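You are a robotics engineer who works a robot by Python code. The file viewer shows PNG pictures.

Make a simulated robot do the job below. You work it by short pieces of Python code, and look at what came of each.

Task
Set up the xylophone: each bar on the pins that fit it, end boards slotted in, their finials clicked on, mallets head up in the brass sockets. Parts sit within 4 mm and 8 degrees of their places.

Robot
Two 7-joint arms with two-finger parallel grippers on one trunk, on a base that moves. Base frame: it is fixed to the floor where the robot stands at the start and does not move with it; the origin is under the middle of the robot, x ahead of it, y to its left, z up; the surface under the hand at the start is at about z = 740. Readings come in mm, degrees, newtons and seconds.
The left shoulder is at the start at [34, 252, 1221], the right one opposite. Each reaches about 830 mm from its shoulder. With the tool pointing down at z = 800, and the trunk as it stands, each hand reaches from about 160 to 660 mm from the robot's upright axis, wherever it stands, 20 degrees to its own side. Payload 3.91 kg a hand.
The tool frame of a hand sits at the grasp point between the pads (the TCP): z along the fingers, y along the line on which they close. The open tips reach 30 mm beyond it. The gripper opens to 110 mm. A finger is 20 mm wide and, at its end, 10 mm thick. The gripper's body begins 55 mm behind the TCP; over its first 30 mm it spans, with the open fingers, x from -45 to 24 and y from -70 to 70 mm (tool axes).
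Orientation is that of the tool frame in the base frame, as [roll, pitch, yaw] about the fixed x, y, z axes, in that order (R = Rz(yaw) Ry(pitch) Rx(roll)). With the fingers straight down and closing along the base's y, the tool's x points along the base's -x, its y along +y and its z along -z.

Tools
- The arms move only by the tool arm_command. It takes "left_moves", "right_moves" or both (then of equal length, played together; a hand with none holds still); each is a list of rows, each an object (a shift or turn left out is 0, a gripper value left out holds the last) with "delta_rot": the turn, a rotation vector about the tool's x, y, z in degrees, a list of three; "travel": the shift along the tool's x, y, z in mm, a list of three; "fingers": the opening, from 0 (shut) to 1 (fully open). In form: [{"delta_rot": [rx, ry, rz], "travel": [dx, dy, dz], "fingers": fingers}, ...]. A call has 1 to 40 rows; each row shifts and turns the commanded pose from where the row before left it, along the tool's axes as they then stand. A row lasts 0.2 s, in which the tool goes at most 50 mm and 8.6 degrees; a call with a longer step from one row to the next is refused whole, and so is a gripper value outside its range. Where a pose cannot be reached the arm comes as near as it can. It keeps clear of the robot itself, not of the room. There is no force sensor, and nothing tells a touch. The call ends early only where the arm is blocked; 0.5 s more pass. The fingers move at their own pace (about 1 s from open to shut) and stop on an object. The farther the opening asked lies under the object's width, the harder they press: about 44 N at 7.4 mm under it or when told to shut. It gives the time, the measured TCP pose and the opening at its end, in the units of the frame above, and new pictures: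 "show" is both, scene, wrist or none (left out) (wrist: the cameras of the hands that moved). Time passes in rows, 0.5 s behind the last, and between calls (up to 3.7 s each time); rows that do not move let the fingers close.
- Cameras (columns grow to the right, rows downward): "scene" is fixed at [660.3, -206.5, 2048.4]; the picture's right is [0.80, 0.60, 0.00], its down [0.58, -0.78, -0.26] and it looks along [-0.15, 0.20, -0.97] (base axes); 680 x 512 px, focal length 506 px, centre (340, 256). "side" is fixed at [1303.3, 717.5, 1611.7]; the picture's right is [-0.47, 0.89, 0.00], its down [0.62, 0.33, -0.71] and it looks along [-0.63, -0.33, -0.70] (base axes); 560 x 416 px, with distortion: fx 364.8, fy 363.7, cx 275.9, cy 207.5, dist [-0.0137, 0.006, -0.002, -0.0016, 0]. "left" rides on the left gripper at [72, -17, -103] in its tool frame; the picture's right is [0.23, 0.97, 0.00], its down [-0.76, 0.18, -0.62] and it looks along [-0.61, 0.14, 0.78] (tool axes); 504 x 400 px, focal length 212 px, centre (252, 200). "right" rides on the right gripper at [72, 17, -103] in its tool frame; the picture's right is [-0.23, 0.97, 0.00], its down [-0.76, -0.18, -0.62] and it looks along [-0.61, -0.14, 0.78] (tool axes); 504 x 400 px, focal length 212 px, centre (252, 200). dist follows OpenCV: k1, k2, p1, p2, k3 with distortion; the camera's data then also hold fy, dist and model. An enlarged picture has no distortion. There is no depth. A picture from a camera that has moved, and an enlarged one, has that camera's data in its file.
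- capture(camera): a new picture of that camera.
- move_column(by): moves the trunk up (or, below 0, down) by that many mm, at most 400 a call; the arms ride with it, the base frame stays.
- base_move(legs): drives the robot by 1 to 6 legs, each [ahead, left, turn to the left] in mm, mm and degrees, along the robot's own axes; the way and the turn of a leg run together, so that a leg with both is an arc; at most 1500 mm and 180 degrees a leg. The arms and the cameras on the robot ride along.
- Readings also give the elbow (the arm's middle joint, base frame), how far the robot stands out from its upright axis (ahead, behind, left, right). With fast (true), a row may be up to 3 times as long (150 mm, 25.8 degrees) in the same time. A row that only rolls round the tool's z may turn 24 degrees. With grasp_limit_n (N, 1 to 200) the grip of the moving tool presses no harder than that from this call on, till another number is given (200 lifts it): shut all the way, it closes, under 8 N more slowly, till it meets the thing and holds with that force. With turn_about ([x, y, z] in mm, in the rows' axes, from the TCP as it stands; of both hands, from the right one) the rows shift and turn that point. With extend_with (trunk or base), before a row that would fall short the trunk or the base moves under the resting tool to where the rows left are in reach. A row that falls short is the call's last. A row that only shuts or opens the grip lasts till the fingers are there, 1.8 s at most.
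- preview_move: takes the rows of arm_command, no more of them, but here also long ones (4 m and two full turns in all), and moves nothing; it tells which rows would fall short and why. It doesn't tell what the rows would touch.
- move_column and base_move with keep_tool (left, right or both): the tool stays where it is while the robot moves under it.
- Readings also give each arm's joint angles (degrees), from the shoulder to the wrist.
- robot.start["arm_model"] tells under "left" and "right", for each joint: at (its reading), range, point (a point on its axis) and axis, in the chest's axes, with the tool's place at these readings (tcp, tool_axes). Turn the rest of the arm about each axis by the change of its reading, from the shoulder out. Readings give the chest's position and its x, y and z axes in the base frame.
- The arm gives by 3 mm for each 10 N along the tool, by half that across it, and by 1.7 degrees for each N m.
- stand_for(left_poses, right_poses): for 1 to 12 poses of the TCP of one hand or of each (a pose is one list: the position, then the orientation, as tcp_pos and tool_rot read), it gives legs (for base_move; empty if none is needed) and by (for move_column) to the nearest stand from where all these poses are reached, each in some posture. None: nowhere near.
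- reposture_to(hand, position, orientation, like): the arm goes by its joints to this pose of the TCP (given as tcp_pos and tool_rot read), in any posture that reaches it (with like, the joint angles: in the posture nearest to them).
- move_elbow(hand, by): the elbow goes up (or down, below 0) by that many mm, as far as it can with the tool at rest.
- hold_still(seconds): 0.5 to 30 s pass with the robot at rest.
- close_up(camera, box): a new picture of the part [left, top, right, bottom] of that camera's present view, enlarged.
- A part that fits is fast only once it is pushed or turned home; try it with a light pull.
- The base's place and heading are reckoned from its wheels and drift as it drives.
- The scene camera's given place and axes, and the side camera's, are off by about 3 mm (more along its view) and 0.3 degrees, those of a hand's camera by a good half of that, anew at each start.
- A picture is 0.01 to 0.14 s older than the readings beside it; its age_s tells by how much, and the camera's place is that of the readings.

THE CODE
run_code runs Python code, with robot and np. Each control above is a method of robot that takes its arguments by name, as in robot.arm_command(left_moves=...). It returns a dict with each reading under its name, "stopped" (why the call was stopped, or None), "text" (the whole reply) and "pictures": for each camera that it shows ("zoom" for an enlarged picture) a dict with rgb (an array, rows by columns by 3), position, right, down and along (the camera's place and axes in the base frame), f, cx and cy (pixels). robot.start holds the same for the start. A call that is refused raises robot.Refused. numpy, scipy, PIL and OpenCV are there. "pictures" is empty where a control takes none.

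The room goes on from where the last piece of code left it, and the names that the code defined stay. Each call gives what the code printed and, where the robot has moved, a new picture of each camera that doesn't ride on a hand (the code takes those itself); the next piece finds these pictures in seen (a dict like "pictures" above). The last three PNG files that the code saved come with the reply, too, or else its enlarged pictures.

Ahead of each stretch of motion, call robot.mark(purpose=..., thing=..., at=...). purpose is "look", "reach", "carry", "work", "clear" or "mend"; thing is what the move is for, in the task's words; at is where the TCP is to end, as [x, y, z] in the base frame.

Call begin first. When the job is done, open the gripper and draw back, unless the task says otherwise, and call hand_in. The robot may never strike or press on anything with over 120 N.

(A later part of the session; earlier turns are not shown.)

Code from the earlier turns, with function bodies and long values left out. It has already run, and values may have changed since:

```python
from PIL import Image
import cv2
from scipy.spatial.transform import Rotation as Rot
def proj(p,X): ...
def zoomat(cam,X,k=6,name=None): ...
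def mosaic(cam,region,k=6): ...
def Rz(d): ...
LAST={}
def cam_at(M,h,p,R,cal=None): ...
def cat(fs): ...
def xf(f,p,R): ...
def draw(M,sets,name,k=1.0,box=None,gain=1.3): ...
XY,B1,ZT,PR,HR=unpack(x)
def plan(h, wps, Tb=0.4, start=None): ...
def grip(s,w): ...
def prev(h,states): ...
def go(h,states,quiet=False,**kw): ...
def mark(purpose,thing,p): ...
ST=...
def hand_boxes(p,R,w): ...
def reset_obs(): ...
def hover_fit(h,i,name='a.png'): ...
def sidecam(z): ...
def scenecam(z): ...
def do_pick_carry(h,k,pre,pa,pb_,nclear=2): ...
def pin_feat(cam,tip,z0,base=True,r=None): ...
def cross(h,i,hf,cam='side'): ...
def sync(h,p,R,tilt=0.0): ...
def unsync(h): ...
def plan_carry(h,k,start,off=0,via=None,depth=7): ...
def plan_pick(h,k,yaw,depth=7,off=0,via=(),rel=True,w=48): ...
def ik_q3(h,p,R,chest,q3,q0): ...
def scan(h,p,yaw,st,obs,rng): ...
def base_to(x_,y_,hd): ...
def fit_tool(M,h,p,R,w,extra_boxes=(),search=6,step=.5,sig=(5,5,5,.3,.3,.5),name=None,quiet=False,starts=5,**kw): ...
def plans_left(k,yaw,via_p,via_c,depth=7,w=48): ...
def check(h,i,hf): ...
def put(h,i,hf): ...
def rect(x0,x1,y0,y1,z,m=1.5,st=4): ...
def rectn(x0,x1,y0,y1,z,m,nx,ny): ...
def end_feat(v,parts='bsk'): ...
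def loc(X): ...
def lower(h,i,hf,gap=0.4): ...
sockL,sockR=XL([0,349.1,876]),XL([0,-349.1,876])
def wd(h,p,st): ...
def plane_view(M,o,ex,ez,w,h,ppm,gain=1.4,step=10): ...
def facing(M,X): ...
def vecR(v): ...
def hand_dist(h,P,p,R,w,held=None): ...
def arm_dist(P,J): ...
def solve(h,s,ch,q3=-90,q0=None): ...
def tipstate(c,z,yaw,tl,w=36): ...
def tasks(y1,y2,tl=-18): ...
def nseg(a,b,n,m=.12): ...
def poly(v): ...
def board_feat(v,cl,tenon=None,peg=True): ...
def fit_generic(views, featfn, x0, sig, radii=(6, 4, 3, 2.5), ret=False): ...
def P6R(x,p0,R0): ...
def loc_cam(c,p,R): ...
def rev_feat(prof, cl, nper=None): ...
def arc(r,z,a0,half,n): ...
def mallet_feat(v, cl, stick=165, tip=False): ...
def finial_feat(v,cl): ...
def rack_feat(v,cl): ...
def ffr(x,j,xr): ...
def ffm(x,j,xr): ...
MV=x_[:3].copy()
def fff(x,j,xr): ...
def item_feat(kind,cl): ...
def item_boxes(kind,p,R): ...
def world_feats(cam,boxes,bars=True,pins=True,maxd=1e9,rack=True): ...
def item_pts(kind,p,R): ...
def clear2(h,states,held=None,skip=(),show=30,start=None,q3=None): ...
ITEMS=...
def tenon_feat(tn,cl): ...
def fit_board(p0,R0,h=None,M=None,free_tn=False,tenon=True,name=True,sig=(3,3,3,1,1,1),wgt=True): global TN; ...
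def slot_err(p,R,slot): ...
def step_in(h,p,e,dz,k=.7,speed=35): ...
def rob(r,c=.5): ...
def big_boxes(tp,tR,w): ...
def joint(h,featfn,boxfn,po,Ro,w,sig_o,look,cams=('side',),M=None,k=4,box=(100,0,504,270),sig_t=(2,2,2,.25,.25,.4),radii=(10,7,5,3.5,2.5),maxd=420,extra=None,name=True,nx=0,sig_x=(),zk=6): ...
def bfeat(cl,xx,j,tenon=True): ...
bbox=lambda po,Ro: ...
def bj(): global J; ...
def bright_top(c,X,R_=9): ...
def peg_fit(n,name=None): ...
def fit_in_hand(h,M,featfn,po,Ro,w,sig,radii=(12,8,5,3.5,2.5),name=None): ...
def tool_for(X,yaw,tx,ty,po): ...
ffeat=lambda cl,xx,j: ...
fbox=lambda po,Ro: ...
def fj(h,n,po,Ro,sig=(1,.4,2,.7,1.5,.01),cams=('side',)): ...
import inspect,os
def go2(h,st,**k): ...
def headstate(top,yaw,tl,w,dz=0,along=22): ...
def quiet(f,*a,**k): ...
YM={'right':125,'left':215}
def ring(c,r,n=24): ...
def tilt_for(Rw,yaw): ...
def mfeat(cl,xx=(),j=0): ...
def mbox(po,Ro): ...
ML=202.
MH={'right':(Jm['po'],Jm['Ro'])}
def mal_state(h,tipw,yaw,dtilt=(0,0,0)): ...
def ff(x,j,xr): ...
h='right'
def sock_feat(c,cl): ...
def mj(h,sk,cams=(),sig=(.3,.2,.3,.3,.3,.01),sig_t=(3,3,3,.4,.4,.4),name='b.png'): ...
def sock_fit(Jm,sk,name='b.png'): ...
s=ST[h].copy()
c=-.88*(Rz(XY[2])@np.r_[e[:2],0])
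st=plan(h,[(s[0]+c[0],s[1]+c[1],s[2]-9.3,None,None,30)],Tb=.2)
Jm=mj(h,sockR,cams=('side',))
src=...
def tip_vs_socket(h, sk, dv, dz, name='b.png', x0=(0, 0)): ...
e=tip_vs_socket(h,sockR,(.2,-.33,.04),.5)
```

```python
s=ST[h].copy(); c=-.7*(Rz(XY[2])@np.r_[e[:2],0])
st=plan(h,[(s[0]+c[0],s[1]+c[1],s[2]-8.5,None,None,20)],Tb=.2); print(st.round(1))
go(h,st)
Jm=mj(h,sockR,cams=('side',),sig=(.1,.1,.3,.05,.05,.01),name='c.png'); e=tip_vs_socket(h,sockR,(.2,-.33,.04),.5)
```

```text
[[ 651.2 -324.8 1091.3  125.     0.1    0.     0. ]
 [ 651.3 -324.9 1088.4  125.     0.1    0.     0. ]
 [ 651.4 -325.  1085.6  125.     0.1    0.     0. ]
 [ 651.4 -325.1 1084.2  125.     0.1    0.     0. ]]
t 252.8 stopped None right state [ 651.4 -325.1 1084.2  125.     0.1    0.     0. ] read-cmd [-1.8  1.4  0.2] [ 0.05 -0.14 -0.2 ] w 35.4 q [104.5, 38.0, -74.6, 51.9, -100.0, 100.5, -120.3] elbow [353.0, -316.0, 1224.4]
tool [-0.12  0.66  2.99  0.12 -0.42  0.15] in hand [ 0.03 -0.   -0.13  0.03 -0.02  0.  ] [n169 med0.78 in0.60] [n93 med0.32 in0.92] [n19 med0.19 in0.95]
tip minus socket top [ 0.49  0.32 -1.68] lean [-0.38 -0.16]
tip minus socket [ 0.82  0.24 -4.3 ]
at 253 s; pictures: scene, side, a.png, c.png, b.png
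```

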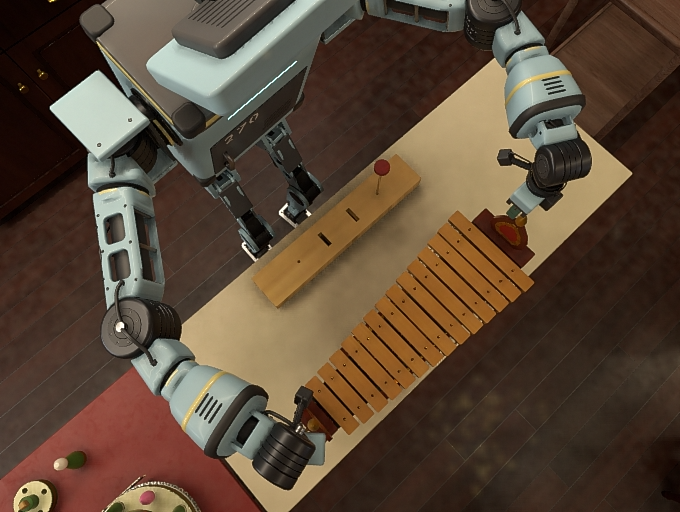

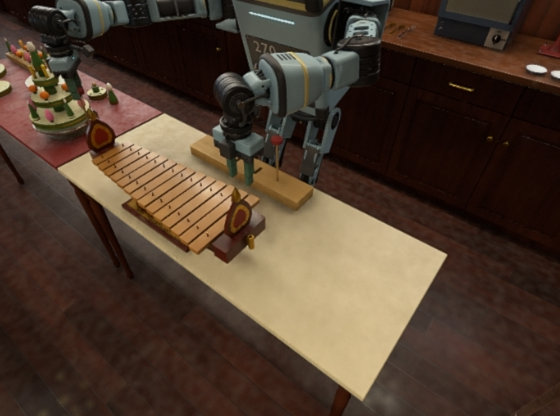

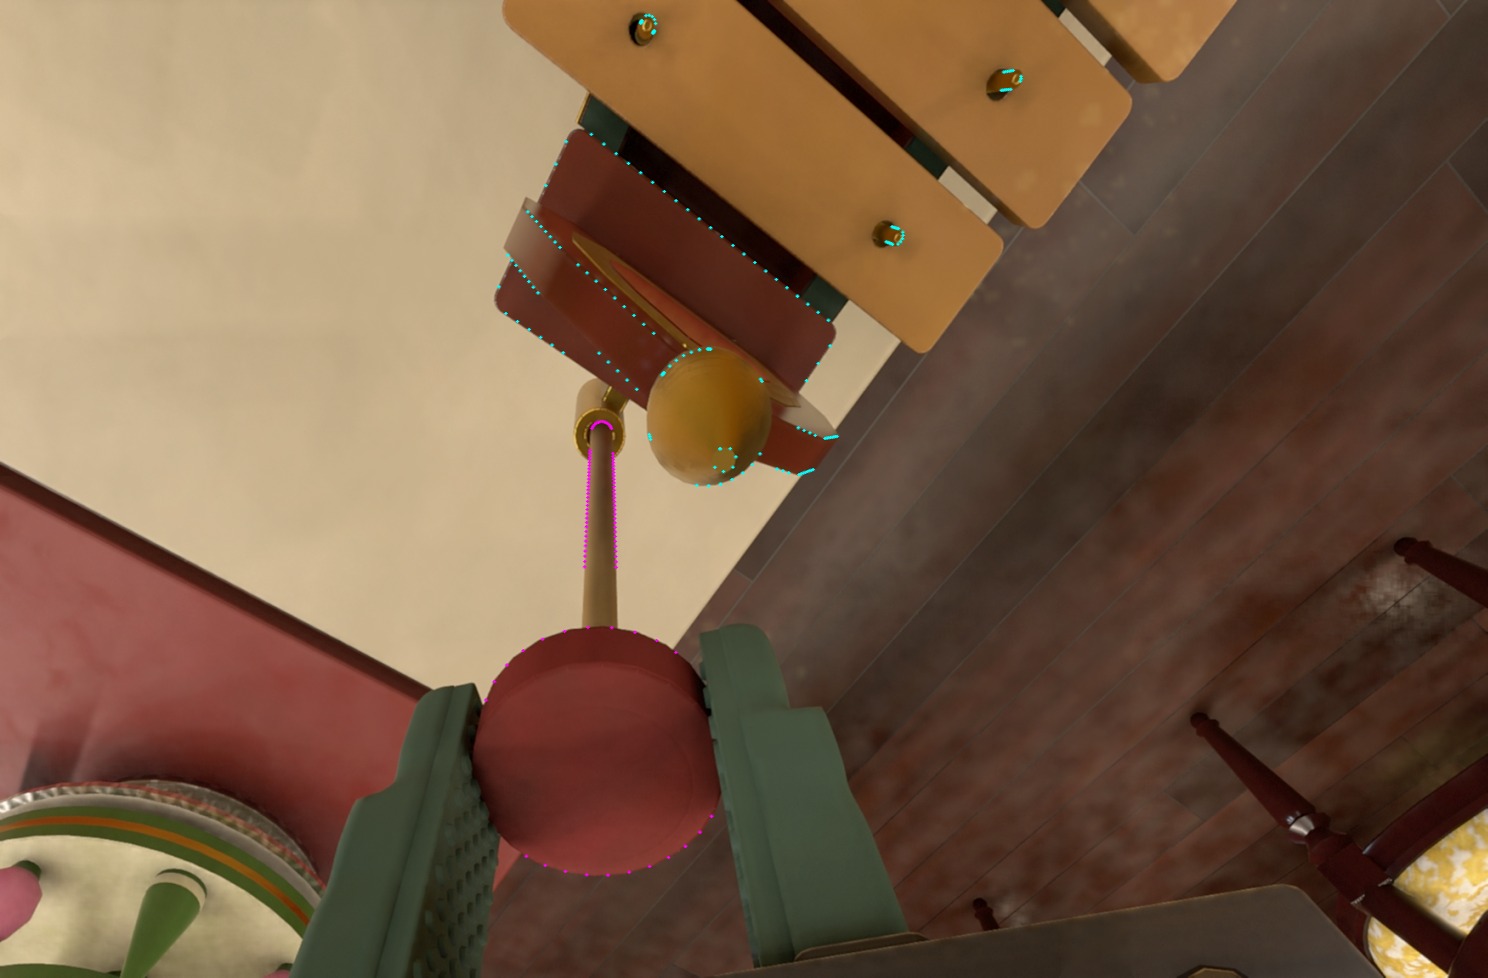

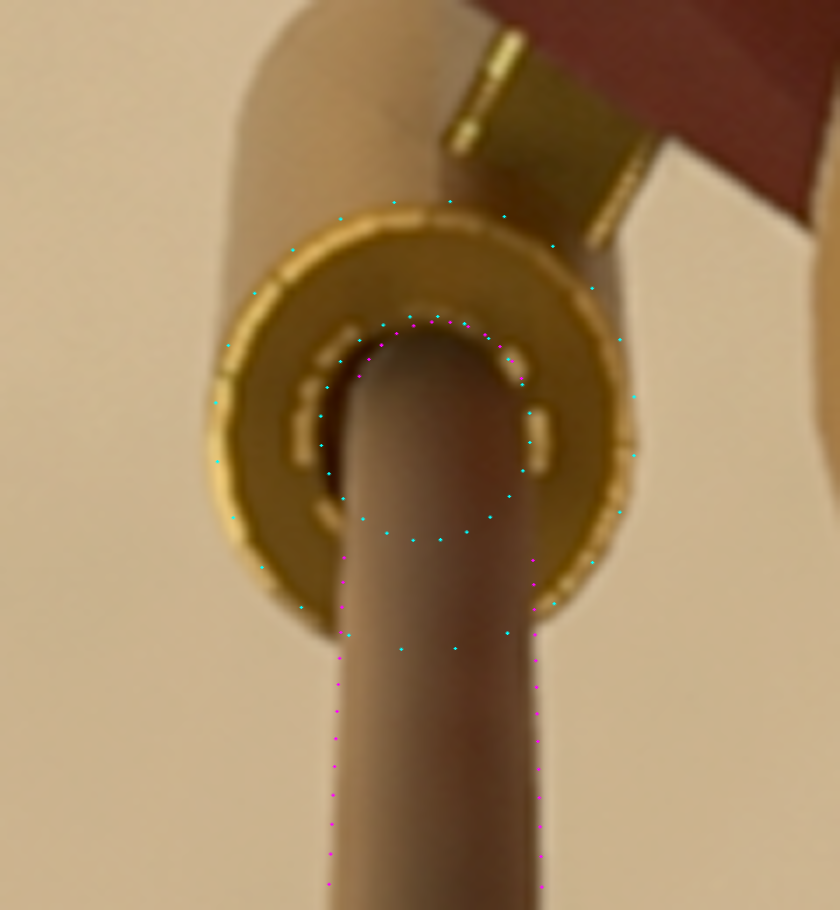

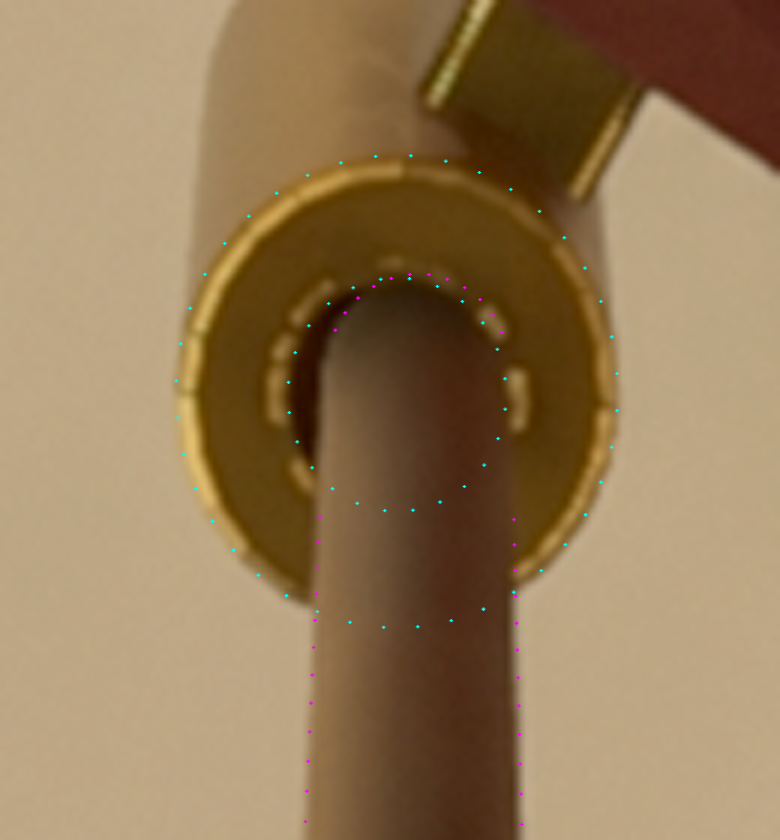

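```python
s=ST[h].copy(); c=-(Rz(XY[2])@np.r_[.45,.15,0])
a=s.copy(); a[:2]+=c[:2]; a[2]-=1
st=np.vstack([a,plan(h,[(None,None,s[2]-10,None,None,25)],Tb=.2,start=a)])
go(h,st)
Jm=mj(h,sockR,cams=('side',),sig=(.1,.1,.3,.05,.05,.01),name='c.png')
```

```text
t 253.9 stopped None right state [ 650.9 -325.2 1074.2  125.     0.1    0.     0. ] read-cmd [-2.3  1.7  0. ] [ 0.2  -0.53  0.  ] w 35.4 q [103.4, 38.7, -74.6, 53.1, -100.0, 99.4, -119.9] elbow [347.5, -318.8, 1216.8]
tool [-1.36 -0.35  2.17  0.34 -0.59  0.19] in hand [ 0.06  0.   -0.18 -0.    0.08 -0.  ] [n147 med0.70 in0.64] [n88 med0.36 in0.90] [n12 med0.43 in0.67]
tip minus socket top [ -0.72   0.23 -12.44] lean [-0.46 -0.5 ]
at 254 s; pictures: scene, side, a.png, b.png, c.png
```

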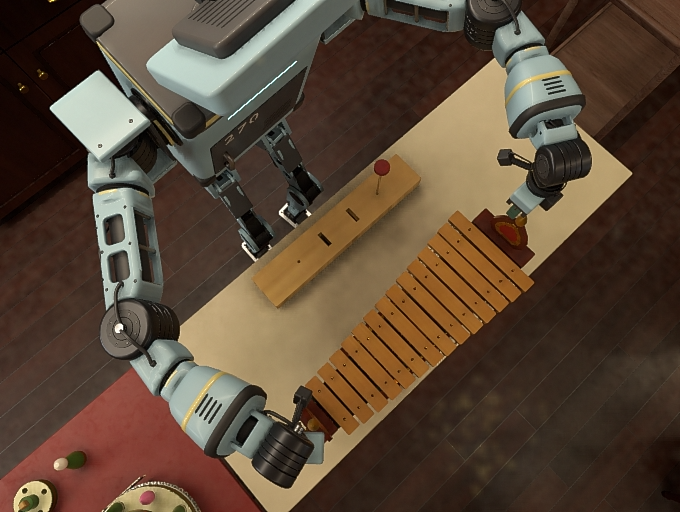

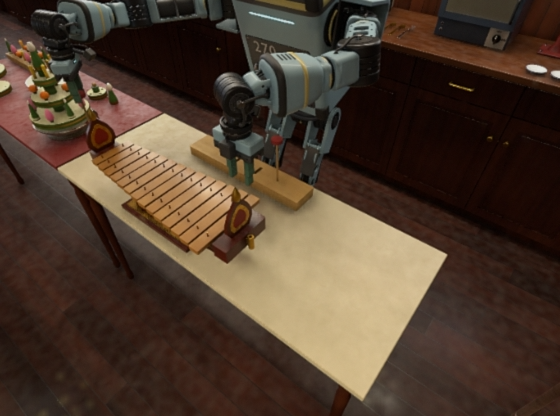

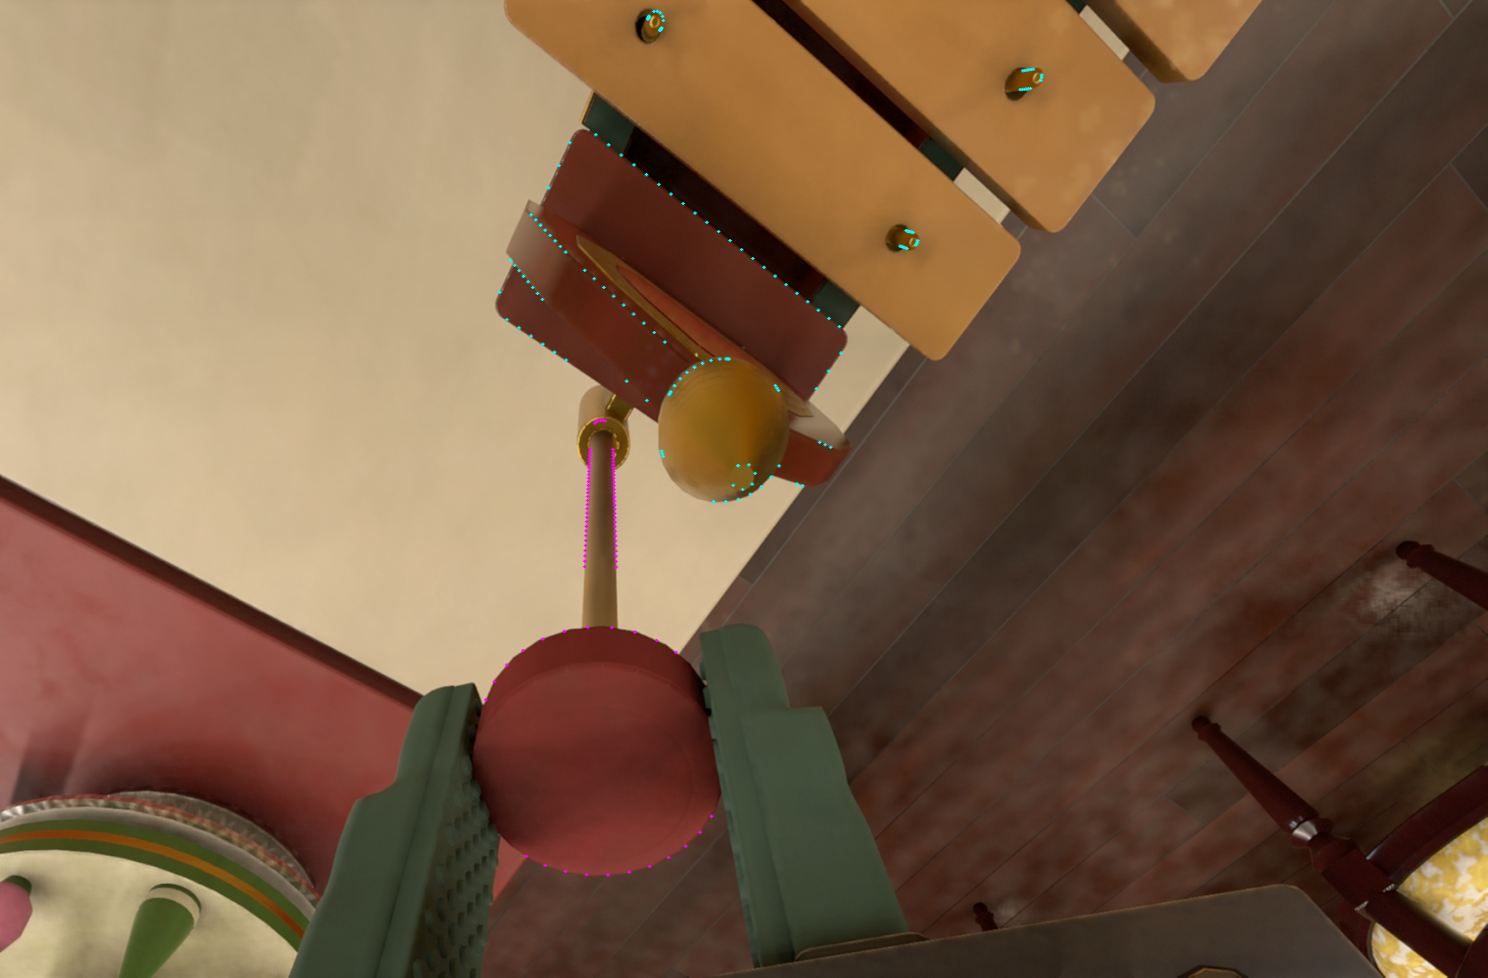

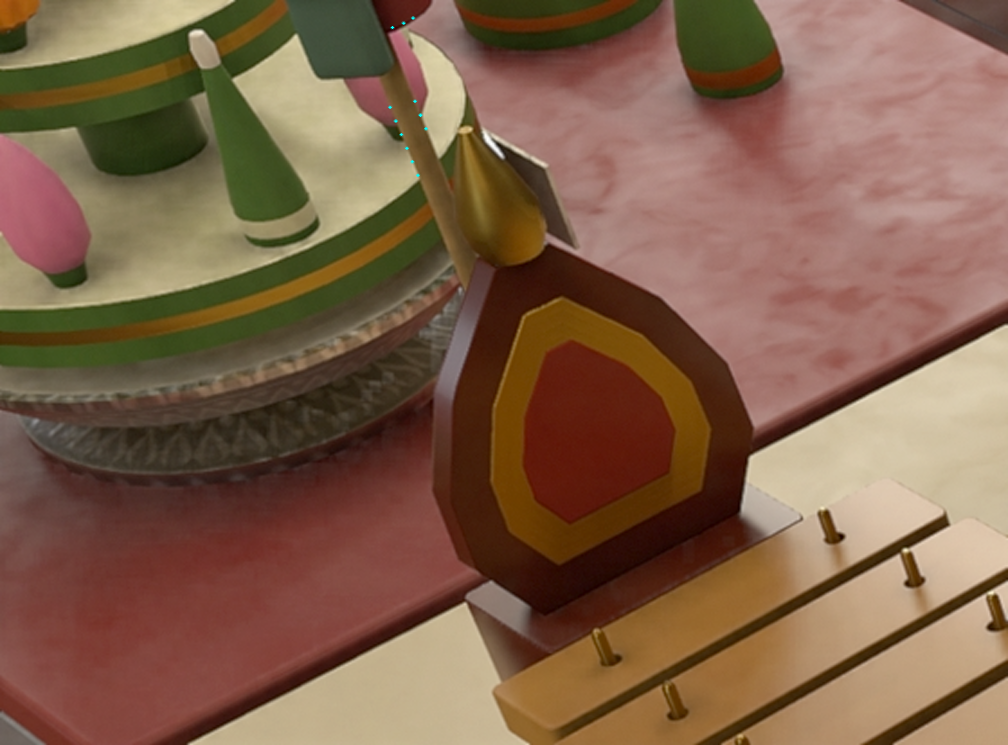

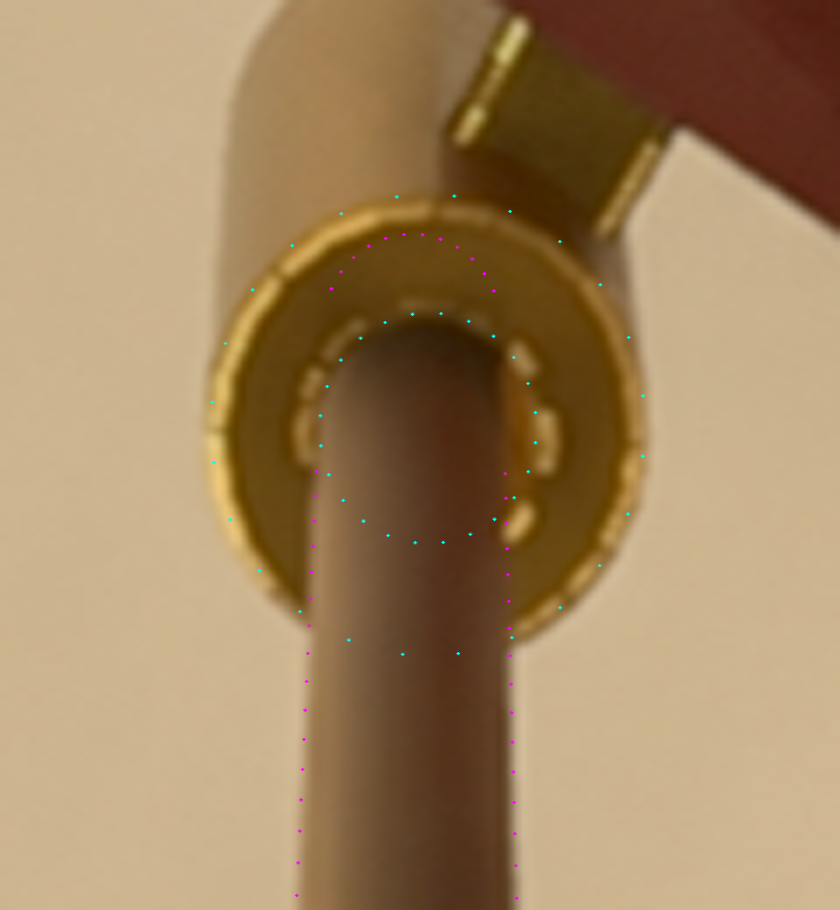

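```python
z=sidecam(zoomat('side',np.r_[sockL[:2],858],6)); u,v=proj(z,np.r_[sockL[:2],858])
a0=np.arctan2(*(z['position']-sockL)[[1,0]])
draw(z,[(proj(z,arc(8.3,zz_,a0,80,9)[0]+np.r_[sockL[:2],0]),col) for zz_,col in((876,(0,255,255)),(846,(255,0,255)),(841,(0,255,0)),(836,(255,0,0)),(831,(0,0,255)))],'b.png',7,[u-50,v-65,u+50,v+65])
```

```text
at 254 s; pictures: b.png
```

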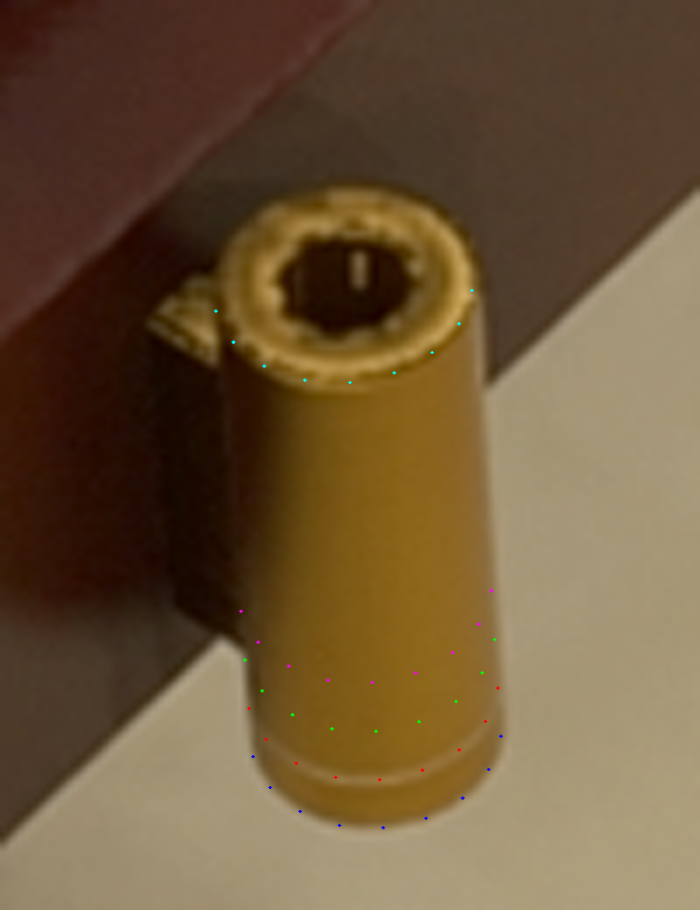

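```python
s=ST[h].copy(); c=Rz(XY[2])@np.r_[.3,0,0]
st=plan(h,[(s[0]+c[0],s[1]+c[1],1047.8,None,None,35)],Tb=.3)
o=st[-1].copy(); o[6]=52; clear2(h,np.vstack([st,o]),show=30)
mark('carry','mallet',np.r_[sockR[:2],1051]); go(h,st)
Jm=joint(h,mfeat,mbox,*MH[h],36,(.3,.1,1,.1,.1,.01),np.r_[sockR[:2],1000],cams=('side',),box=(110,0,460,230),k=5,sig_t=(3,3,4,.4,.4,.4),maxd=470)
print('head top',Jm['P'],'lean',(Rz(-XY[2])@Jm['Q'][:,2]*57.3)[:2].round(2))
```

```text
clear(7 rows, joint margin 15@0): f1/fing 10@7; bR/fing 22@7
t 255.5 stopped None right state [ 651.2 -325.2 1047.8  125.     0.1    0.     0. ] read-cmd [-1.8  1.1  2.8] [-0.   -0.42 -0.3 ] w 35.4 q [101.1, 38.7, -74.9, 53.0, -100.4, 96.9, -120.0] elbow [345.9, -320.2, 1207.8]
tool [-0.64  0.01  3.66  0.24 -0.81  0.28] in hand [ 0.1   0.01 -0.24  0.04 -0.04  0.  ] [n147 med0.85 in0.59] [n84 med0.36 in0.92] [n20 med0.20 in0.90]
head top [ 651.05 -326.15 1040.7 ] lean [-0.76 -0.32]
at 256 s; pictures: scene, side, a.png, b.png
```

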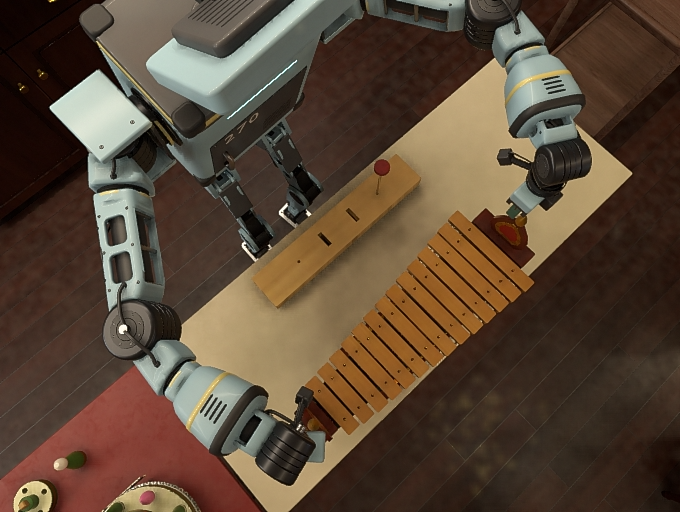

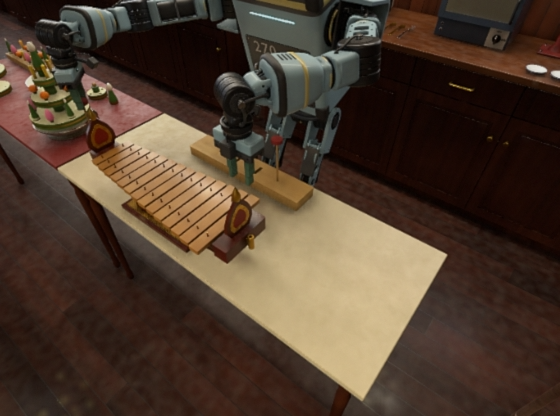

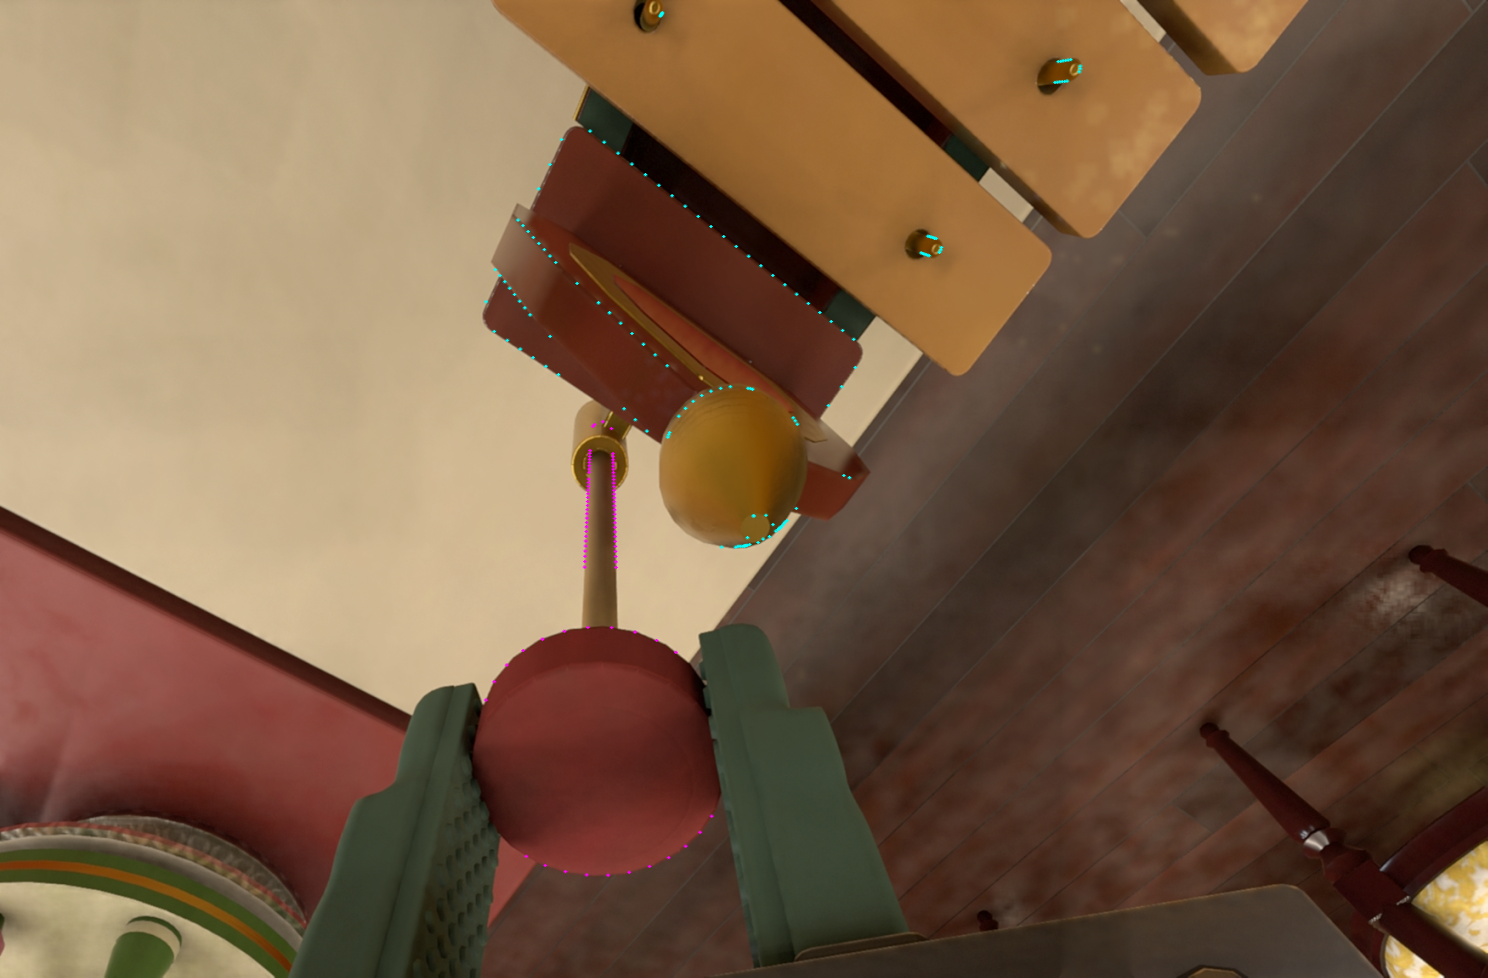

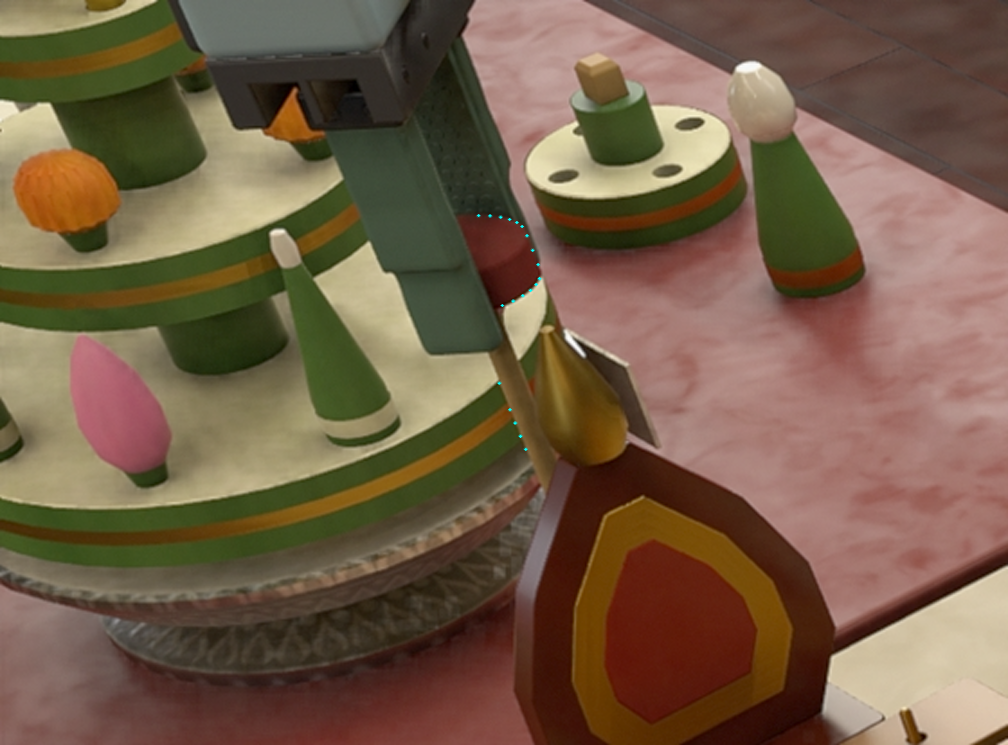

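```python
s=ST[h].copy(); op=np.array(grip(s,56)); o=op[-1]
ITEMS['mR']=('m',np.r_[sockR[:2],1040.3],np.eye(3))
up=plan(h,[(s[0],s[1],1092,None,None,130),(540,-335,1110,None,None,200)],Tb=.35,start=o)
print(up.round(0)[:,:3].tolist()); clear2(h,up,start=o,show=40); prev(h,np.vstack([op,up]))
mark('clear','mallet',up[-1][:3]); go(h,np.vstack([op,up]))
src='''
def mal_fit(n,name='b.png'):
    _,p,R=ITEMS[n]; cs_=[sidecam(zoomat('side',p-[0,0,70],4)),sidecam(zoomat('side',p-[0,0,30],6)),scenecam(zoomat('scene',p,6))]
    bx=[b for m,v in ITEMS.items() if m!=n for b in item_boxes(*v)]+[b for hh in ST for b in big_boxes(ST[hh][:3],vecR(ST[hh]),max(ST[hh][6],36))]
    def ff(x,j,xr): return cs_[j],xf(mallet_feat(MV,loc_cam(cs_[j],p,R),stick=158),*P6R(x,p,R))
    x,sd,info,oks=fit_generic([(c,bx) for c in cs_],ff,np.zeros(6),[4,4,4,2,2,.01],radii=(14,10,7,5,3,2.5))
    P,Q=P6R(x,p,R); ims=[]
    for j in(0,2): draw(cs_[j],[(proj(cs_[j],ff(x,j,x)[1][0][oks[j]]),(0,255,255))],'t.png',1.5); ims.append(np.array(Image.open('t.png'))[:620,150:800])
    Image.fromarray(np.hstack(ims)).save(name); os.remove('t.png')
    print(n,'head top',P.round(1),'lean',(Rz(-XY[2])@Q[:,2]*57.3)[:2].round(2),'at z876',(P-Q[:,2]*(P[2]-876)).round(1),info); return P,Q
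'''
open('lib11.py','a').write(src); exec(src)
P_,Q_=mal_fit('mR'); print(sockR)
```

```text
[[651.0, -325.0, 1054.0], [651.0, -325.0, 1073.0], [641.0, -326.0, 1090.0], [612.0, -329.0, 1098.0], [578.0, -332.0, 1104.0], [550.0, -334.0, 1108.0], [540.0, -335.0, 1110.0]]
clear(7 rows, joint margin 11@7): mR/fing 8@1; f1/fing 10@0; bR/fing 22@0
preview 8 every row is in reach
t 257.7 stopped None right state [ 540.  -335.  1110.   125.     0.1    0.    56. ] read-cmd [-3.1  0.1 -0.6] [-0.08 -0.48 -0.3 ] w 56.5 q [101.6, 59.9, -70.5, 86.8, -93.4, 105.1, -107.1] elbow [249.8, -395.5, 1217.2]
mR head top [ 646.5 -322.2 1041.2] lean [-1.62  0.94] at z876 [ 650.7 -325.7  876.1] [n37 med0.36 in0.95] [n37 med0.45 in0.89] [n30 med0.10 in1.00]
[ 652.57 -325.36  876.  ]
at 258 s; pictures: scene, side, b.png
```

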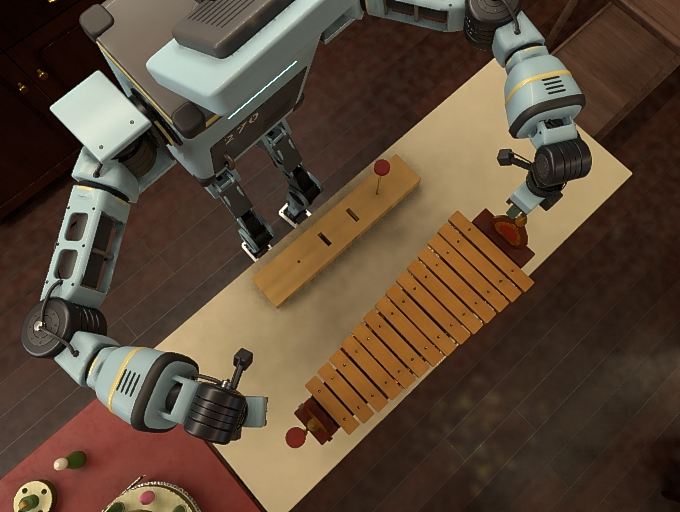

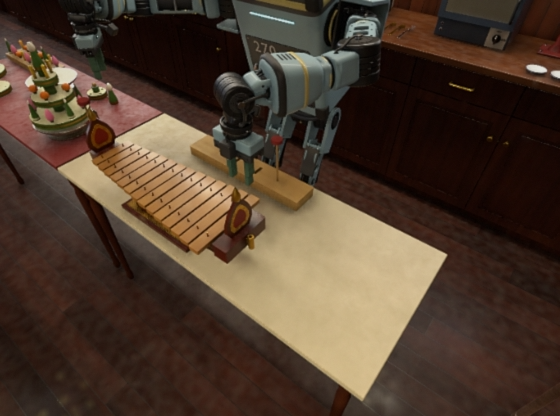

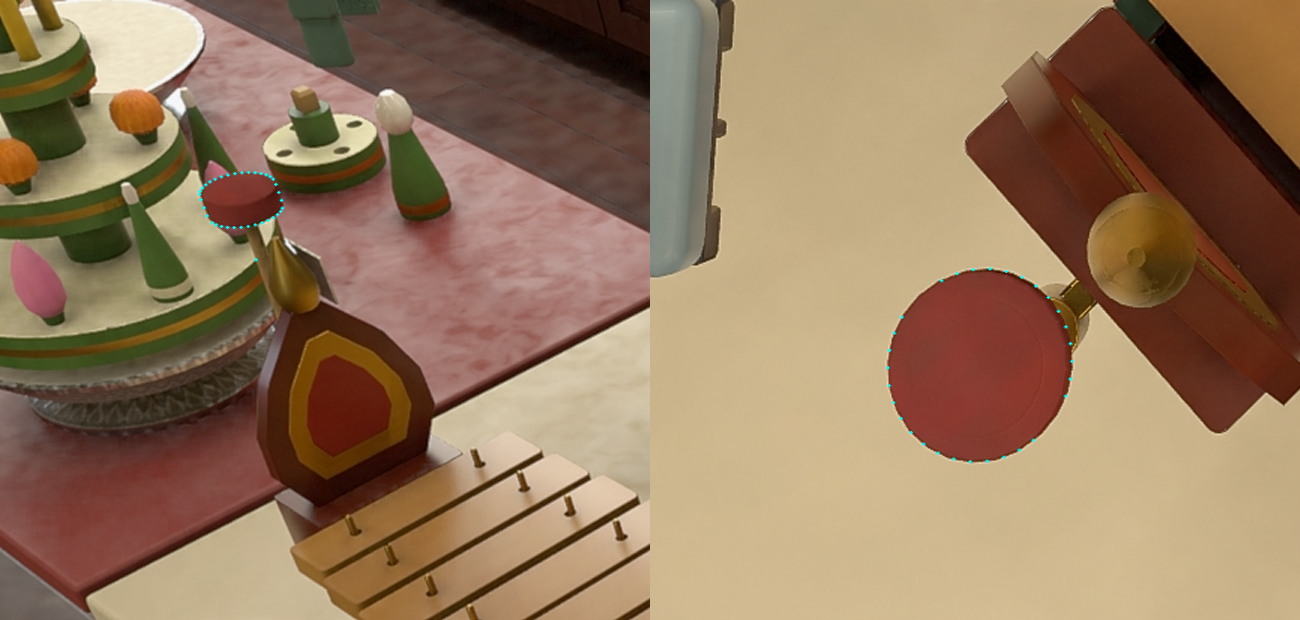

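```python
h='right'; ITEMS['mR']=('m',P_,Q_)
M=mosaic(h,[250,0,504,260],k=6)
it=ITEMS.pop('mR')
pt,Rt,info=fit_tool(M,h,ST[h][:3],vecR(ST[h]),56,search=4,starts=3); ITEMS['mR']=it
cam=cam_at(M,h,pt,Rt)
cs_=[cam,sidecam(zoomat('side',P_-[0,0,30],6)),scenecam(zoomat('scene',P_,6))]
bx=[b for m,v in ITEMS.items() if m!='mR' for b in item_boxes(*v)]
def ff(x,j,xr): return cs_[j],xf(mallet_feat(MV,loc_cam(cs_[j],P_,Q_),stick=158),*P6R(x,P_,Q_))
x,sd,info,oks=fit_generic([(c,bx+(hand_boxes(pt,Rt,56) if j==0 else [])) for j,c in enumerate(cs_)],ff,np.zeros(6),[4,4,4,2,2,.01],radii=(10,7,5,3,2.5))
P2,Q2=P6R(x,P_,Q_); print(P2,(Rz(-XY[2])@Q2[:,2]*57.3)[:2],(P2-Q2[:,2]*(P2[2]-876)),info)
draw(M,[(proj(cam,ff(x,0,x)[1][0][oks[0]]),(0,255,255)),(proj(cam,ring(sockR,8.3)),(255,0,255)),(proj(cam,np.array([np.r_[sockR[:2],z_] for z_ in range(876,1045,8)])),(255,255,255))],'a.png',.8)
```

```text
tool fit d [-0.75 -0.97 -0.44  0.17 -0.75 -0.01] n 220 of 225 med 0.53 in1px 0.73 sd [0.22 0.1  0.15 0.02 0.05 0.03] scores [9.5, 9.5, 9.0, 8.3]
[ 646.07 -323.15 1040.81] [-1.93  0.24] [ 651.43 -324.78  876.1 ] [n71 med0.32 in0.92] [n37 med0.45 in0.86] [n25 med1.28 in0.32]
at 258 s; pictures: a.png
```

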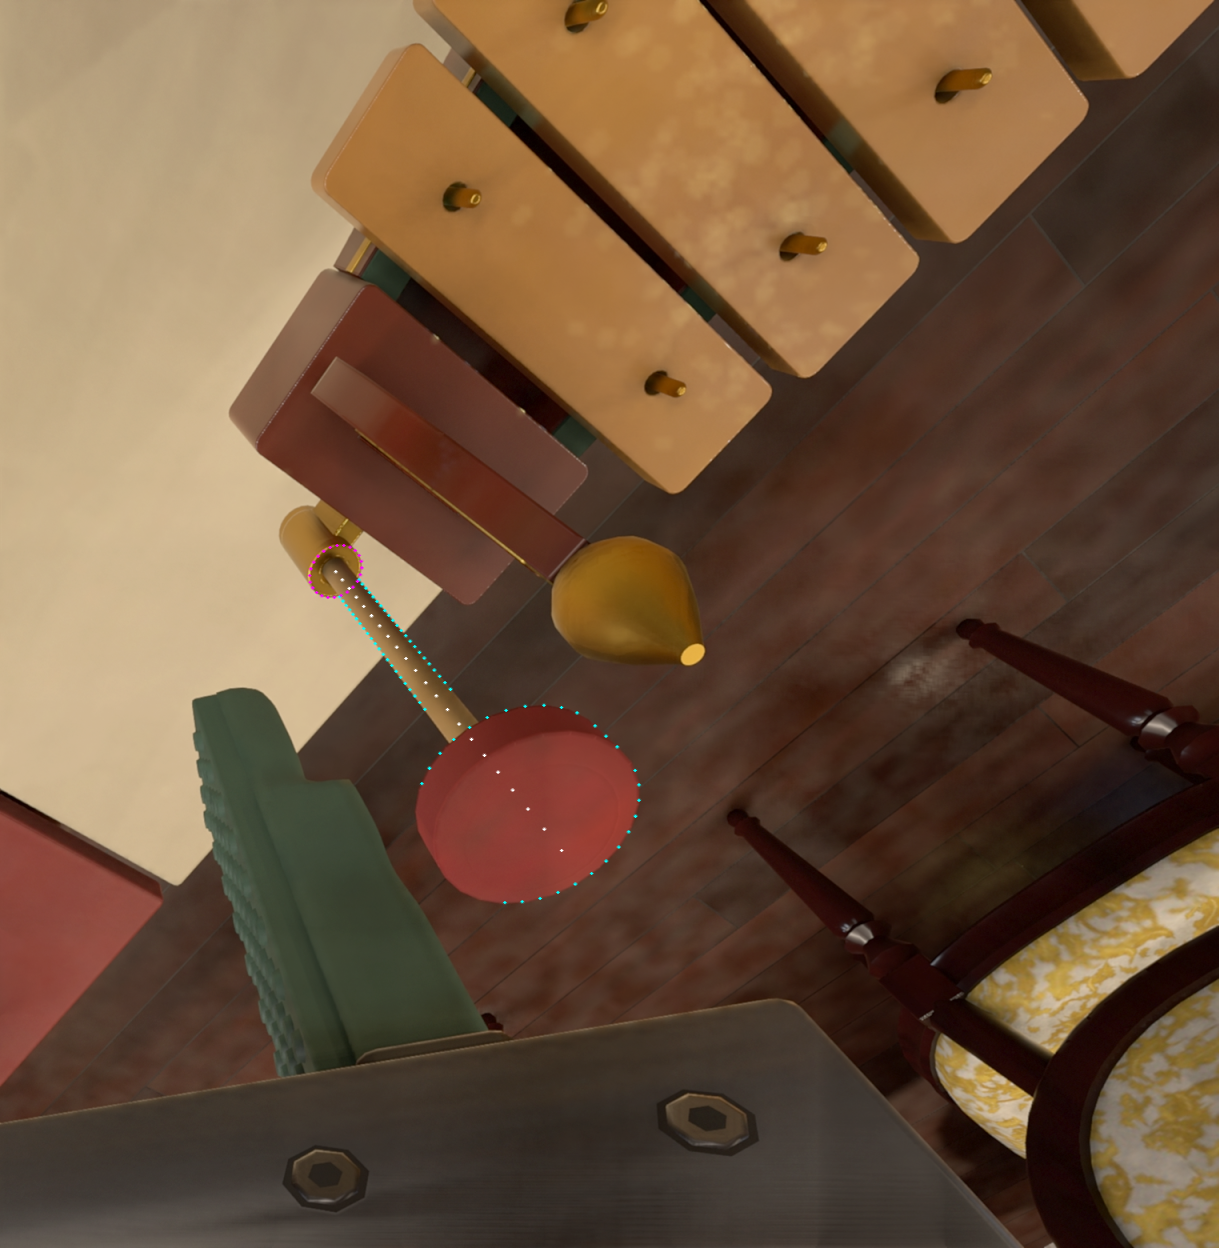

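```python
ITEMS['mR']=('m',P2,Q2)
h='left'; top=ITEMS['mL'][1]; hov=headstate(top,YM[h],0,58,dz=27)
tr=plan(h,[(540,285,1032,205,58,225),(hov[0],hov[1],hov[2],YM[h],58,200)],Tb=.4)
clear2(h,tr,show=50); prev(h,tr)
mark('reach','mallet',top+[0,0,12]); go(h,tr)
M=mosaic(h,[0,0,504,330],k=3)
pt,Rt,info=fit_tool(M,h,ST[h][:3],vecR(ST[h]),58,search=4,starts=3,name='a.png')
print(pt-ST[h][:3],np.degrees(Rot.from_matrix(Rt@vecR(ST[h]).T).as_rotvec()))
```

```text
clear(10 rows, joint margin 10@10): mL/fing 16@10; f2/fing 20@0; bL/fing 41@0
preview 10 every row is in reach
t 260.1 stopped None left state [436.8 265.  997.  215.    0.    0.   58. ] read-cmd [-3.7  0.4  0.1] [ 0.39 -0.21 -0.3 ] w 57.6 q [116.8, 42.1, -108.9, 135.1, 87.2, -76.6, 134.9] elbow [455.4, 563.1, 1261.6]
tool fit d [-1.49 -0.06  1.4   0.5  -0.32 -0.33] n 144 of 151 med 0.17 in1px 0.99 sd [0.1  0.12 0.19 0.05 0.04 0.03] scores [8.9, 8.9, 8.9, 8.9]
[-1.49 -0.06  1.4 ] [ 0.5  -0.32 -0.33]
at 260 s; pictures: scene, side, a.png
```

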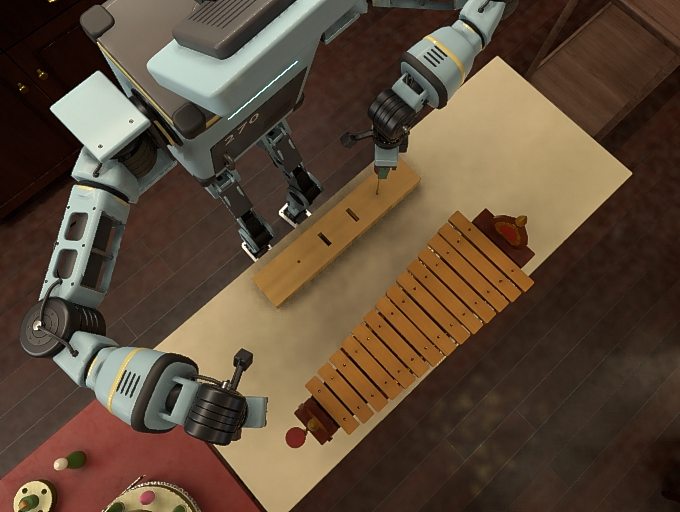

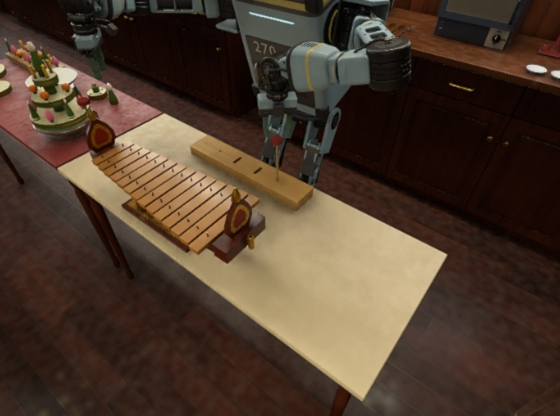

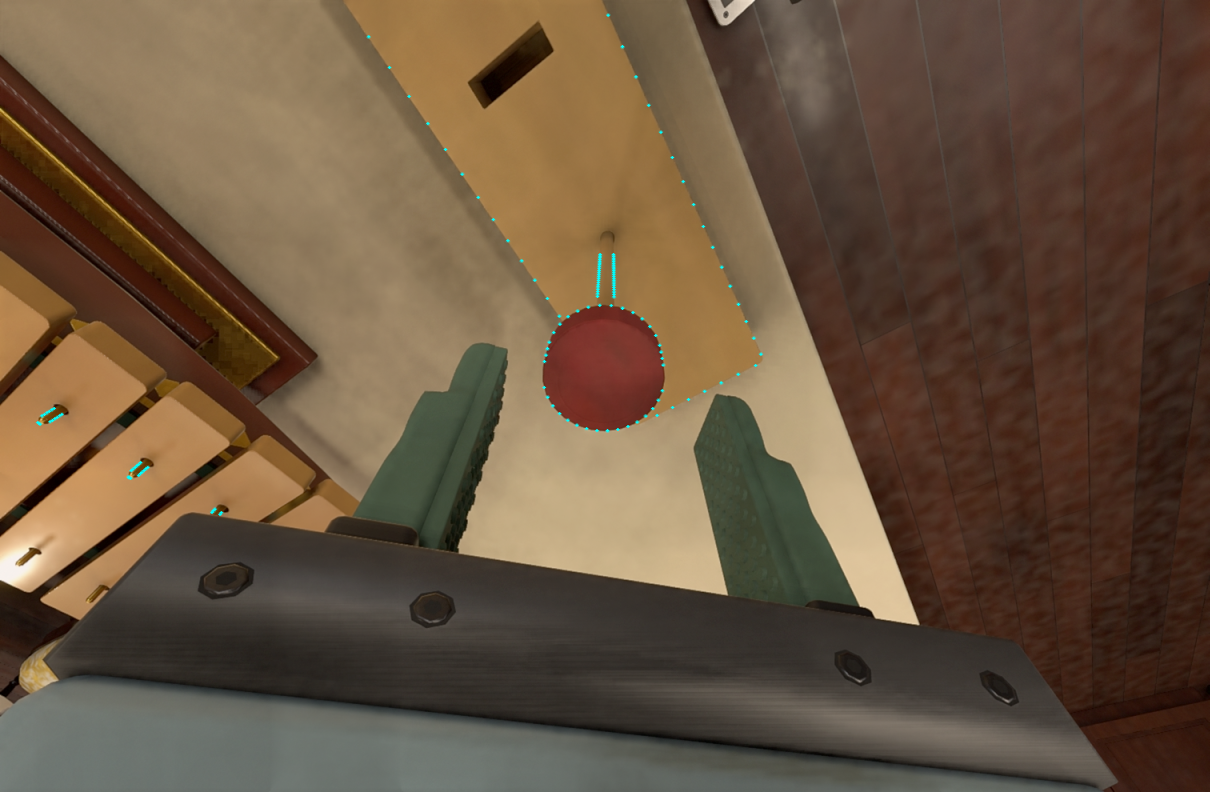

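```python
sync(h,pt,Rt)
dv=Rot.from_matrix(Rt@vecR(ST[h]).T).as_rotvec()
_,mp,mR_=ITEMS['mL']
Rw=Rot.from_rotvec(-dv).as_matrix()@mR_@vecR(np.r_[0,0,0,YM[h],0,0,0]); txy=tilt_for(Rw,YM[h]); print(txy)
G=mp+mR_@[0,0,12]
st=plan(h,[(G[0],G[1],G[2]+20,YM[h],54,60,tuple(txy)),(G[0],G[1],G[2],YM[h],46,70,tuple(txy))],Tb=.25)
mark('reach','mallet',G); go(h,st)
M=mosaic(h,[60,0,440,260],k=4)
pt,Rt,info=fit_tool(M,h,ST[h][:3],vecR(ST[h]),46,search=3,starts=2)
pom=Rt.T@(mp-pt); Rom=Rt.T@mR_; print('head top in tool',pom,Rom[:,2]*57.3)
assert np.abs(pom[:2]).max()<2.2 and abs(pom[2]-12)<3
pom[1]=0; s=ST[h].copy()
cl_=grip(s,0); a=np.array(cl_)[-1]
up=plan(h,[(a[0],a[1]-.7,a[2]+50,None,None,90)],Tb=.3,start=a)
prev(h,np.vstack([cl_,up]))
go(h,cl_,grasp_limit_n=40); assert 33<LAST['left_grip_width']<38
mark('carry','mallet',np.r_[sockL[:2],1051]); go(h,up)
del ITEMS['mL']
X=ST[h][:3]+[0,0,-170]
Jm=joint(h,mfeat,mbox,pom,Rom,36,(1,.4,1.5,.7,.7,.01),X,cams=('side','scene'),box=(104,0,394,230),nx=2,sig_x=(3,.2),k=5)
print('tip',Jm['P']+Jm['Q']@[0,0,-(ML+Jm['x'][12])],'po',Jm['po'],'axis in tool',Jm['Ro'][:,2]*57.3)
```

```text
[-0.47  0.23]
t 261.6 stopped None left state [436.8 264.8 966.  215.   -0.5   0.2  46. ] read-cmd [-2.6  1.1  1.3] [-0.04 -0.06  0.2 ] w 46.1 q [112.6, 41.5, -111.1, 133.3, 82.3, -74.6, 135.4] elbow [459.0, 563.2, 1242.5]
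tool fit d [-0.36 -0.61  0.48 -0.03 -0.18  0.07] n 95 of 111 med 0.27 in1px 0.98 sd [0.1  0.1  0.19 0.06 0.04 0.06] scores [8.3, 8.3, 8.3]
head top in tool [-0.74  0.37 12.48] [  0.43  -0.35 -57.3 ]
preview 6 every row is in reach
t 262.4 stopped None left state [436.8 264.8 966.  215.   -0.5   0.2   0. ] read-cmd [-2.6  1.3  1.2] [-0.04 -0.06  0.2 ] w 35.4 q [112.6, 41.5, -111.1, 133.3, 82.3, -74.7, 135.4] elbow [459.0, 563.2, 1242.5]
t 263.8 stopped None left state [ 436.8  264.1 1016.   215.    -0.5    0.2    0. ] read-cmd [-0.2  0.3  1. ] [ 0.04 -0.01  0.2 ] w 35.4 q [119.0, 42.5, -106.9, 134.6, 91.5, -77.8, 134.0] elbow [452.5, 567.1, 1271.2]
tool [ 0.22 -0.39  0.53  0.25 -0.19  0.18] in hand [ 0.28  0.07 -0.14  0.22  0.07  0.    0.32  0.01] [n34 med0.17 in1.00] [n80 med0.23 in0.96] [n72 med0.41 in0.99] [n62 med0.54 in0.68]
tip [437.13 267.02 801.91] po [-0.46  0.07 12.33] axis in tool [  0.35  -0.13 -57.3 ]
at 264 s; pictures: scene, side, a.png, b.png, c.png
```

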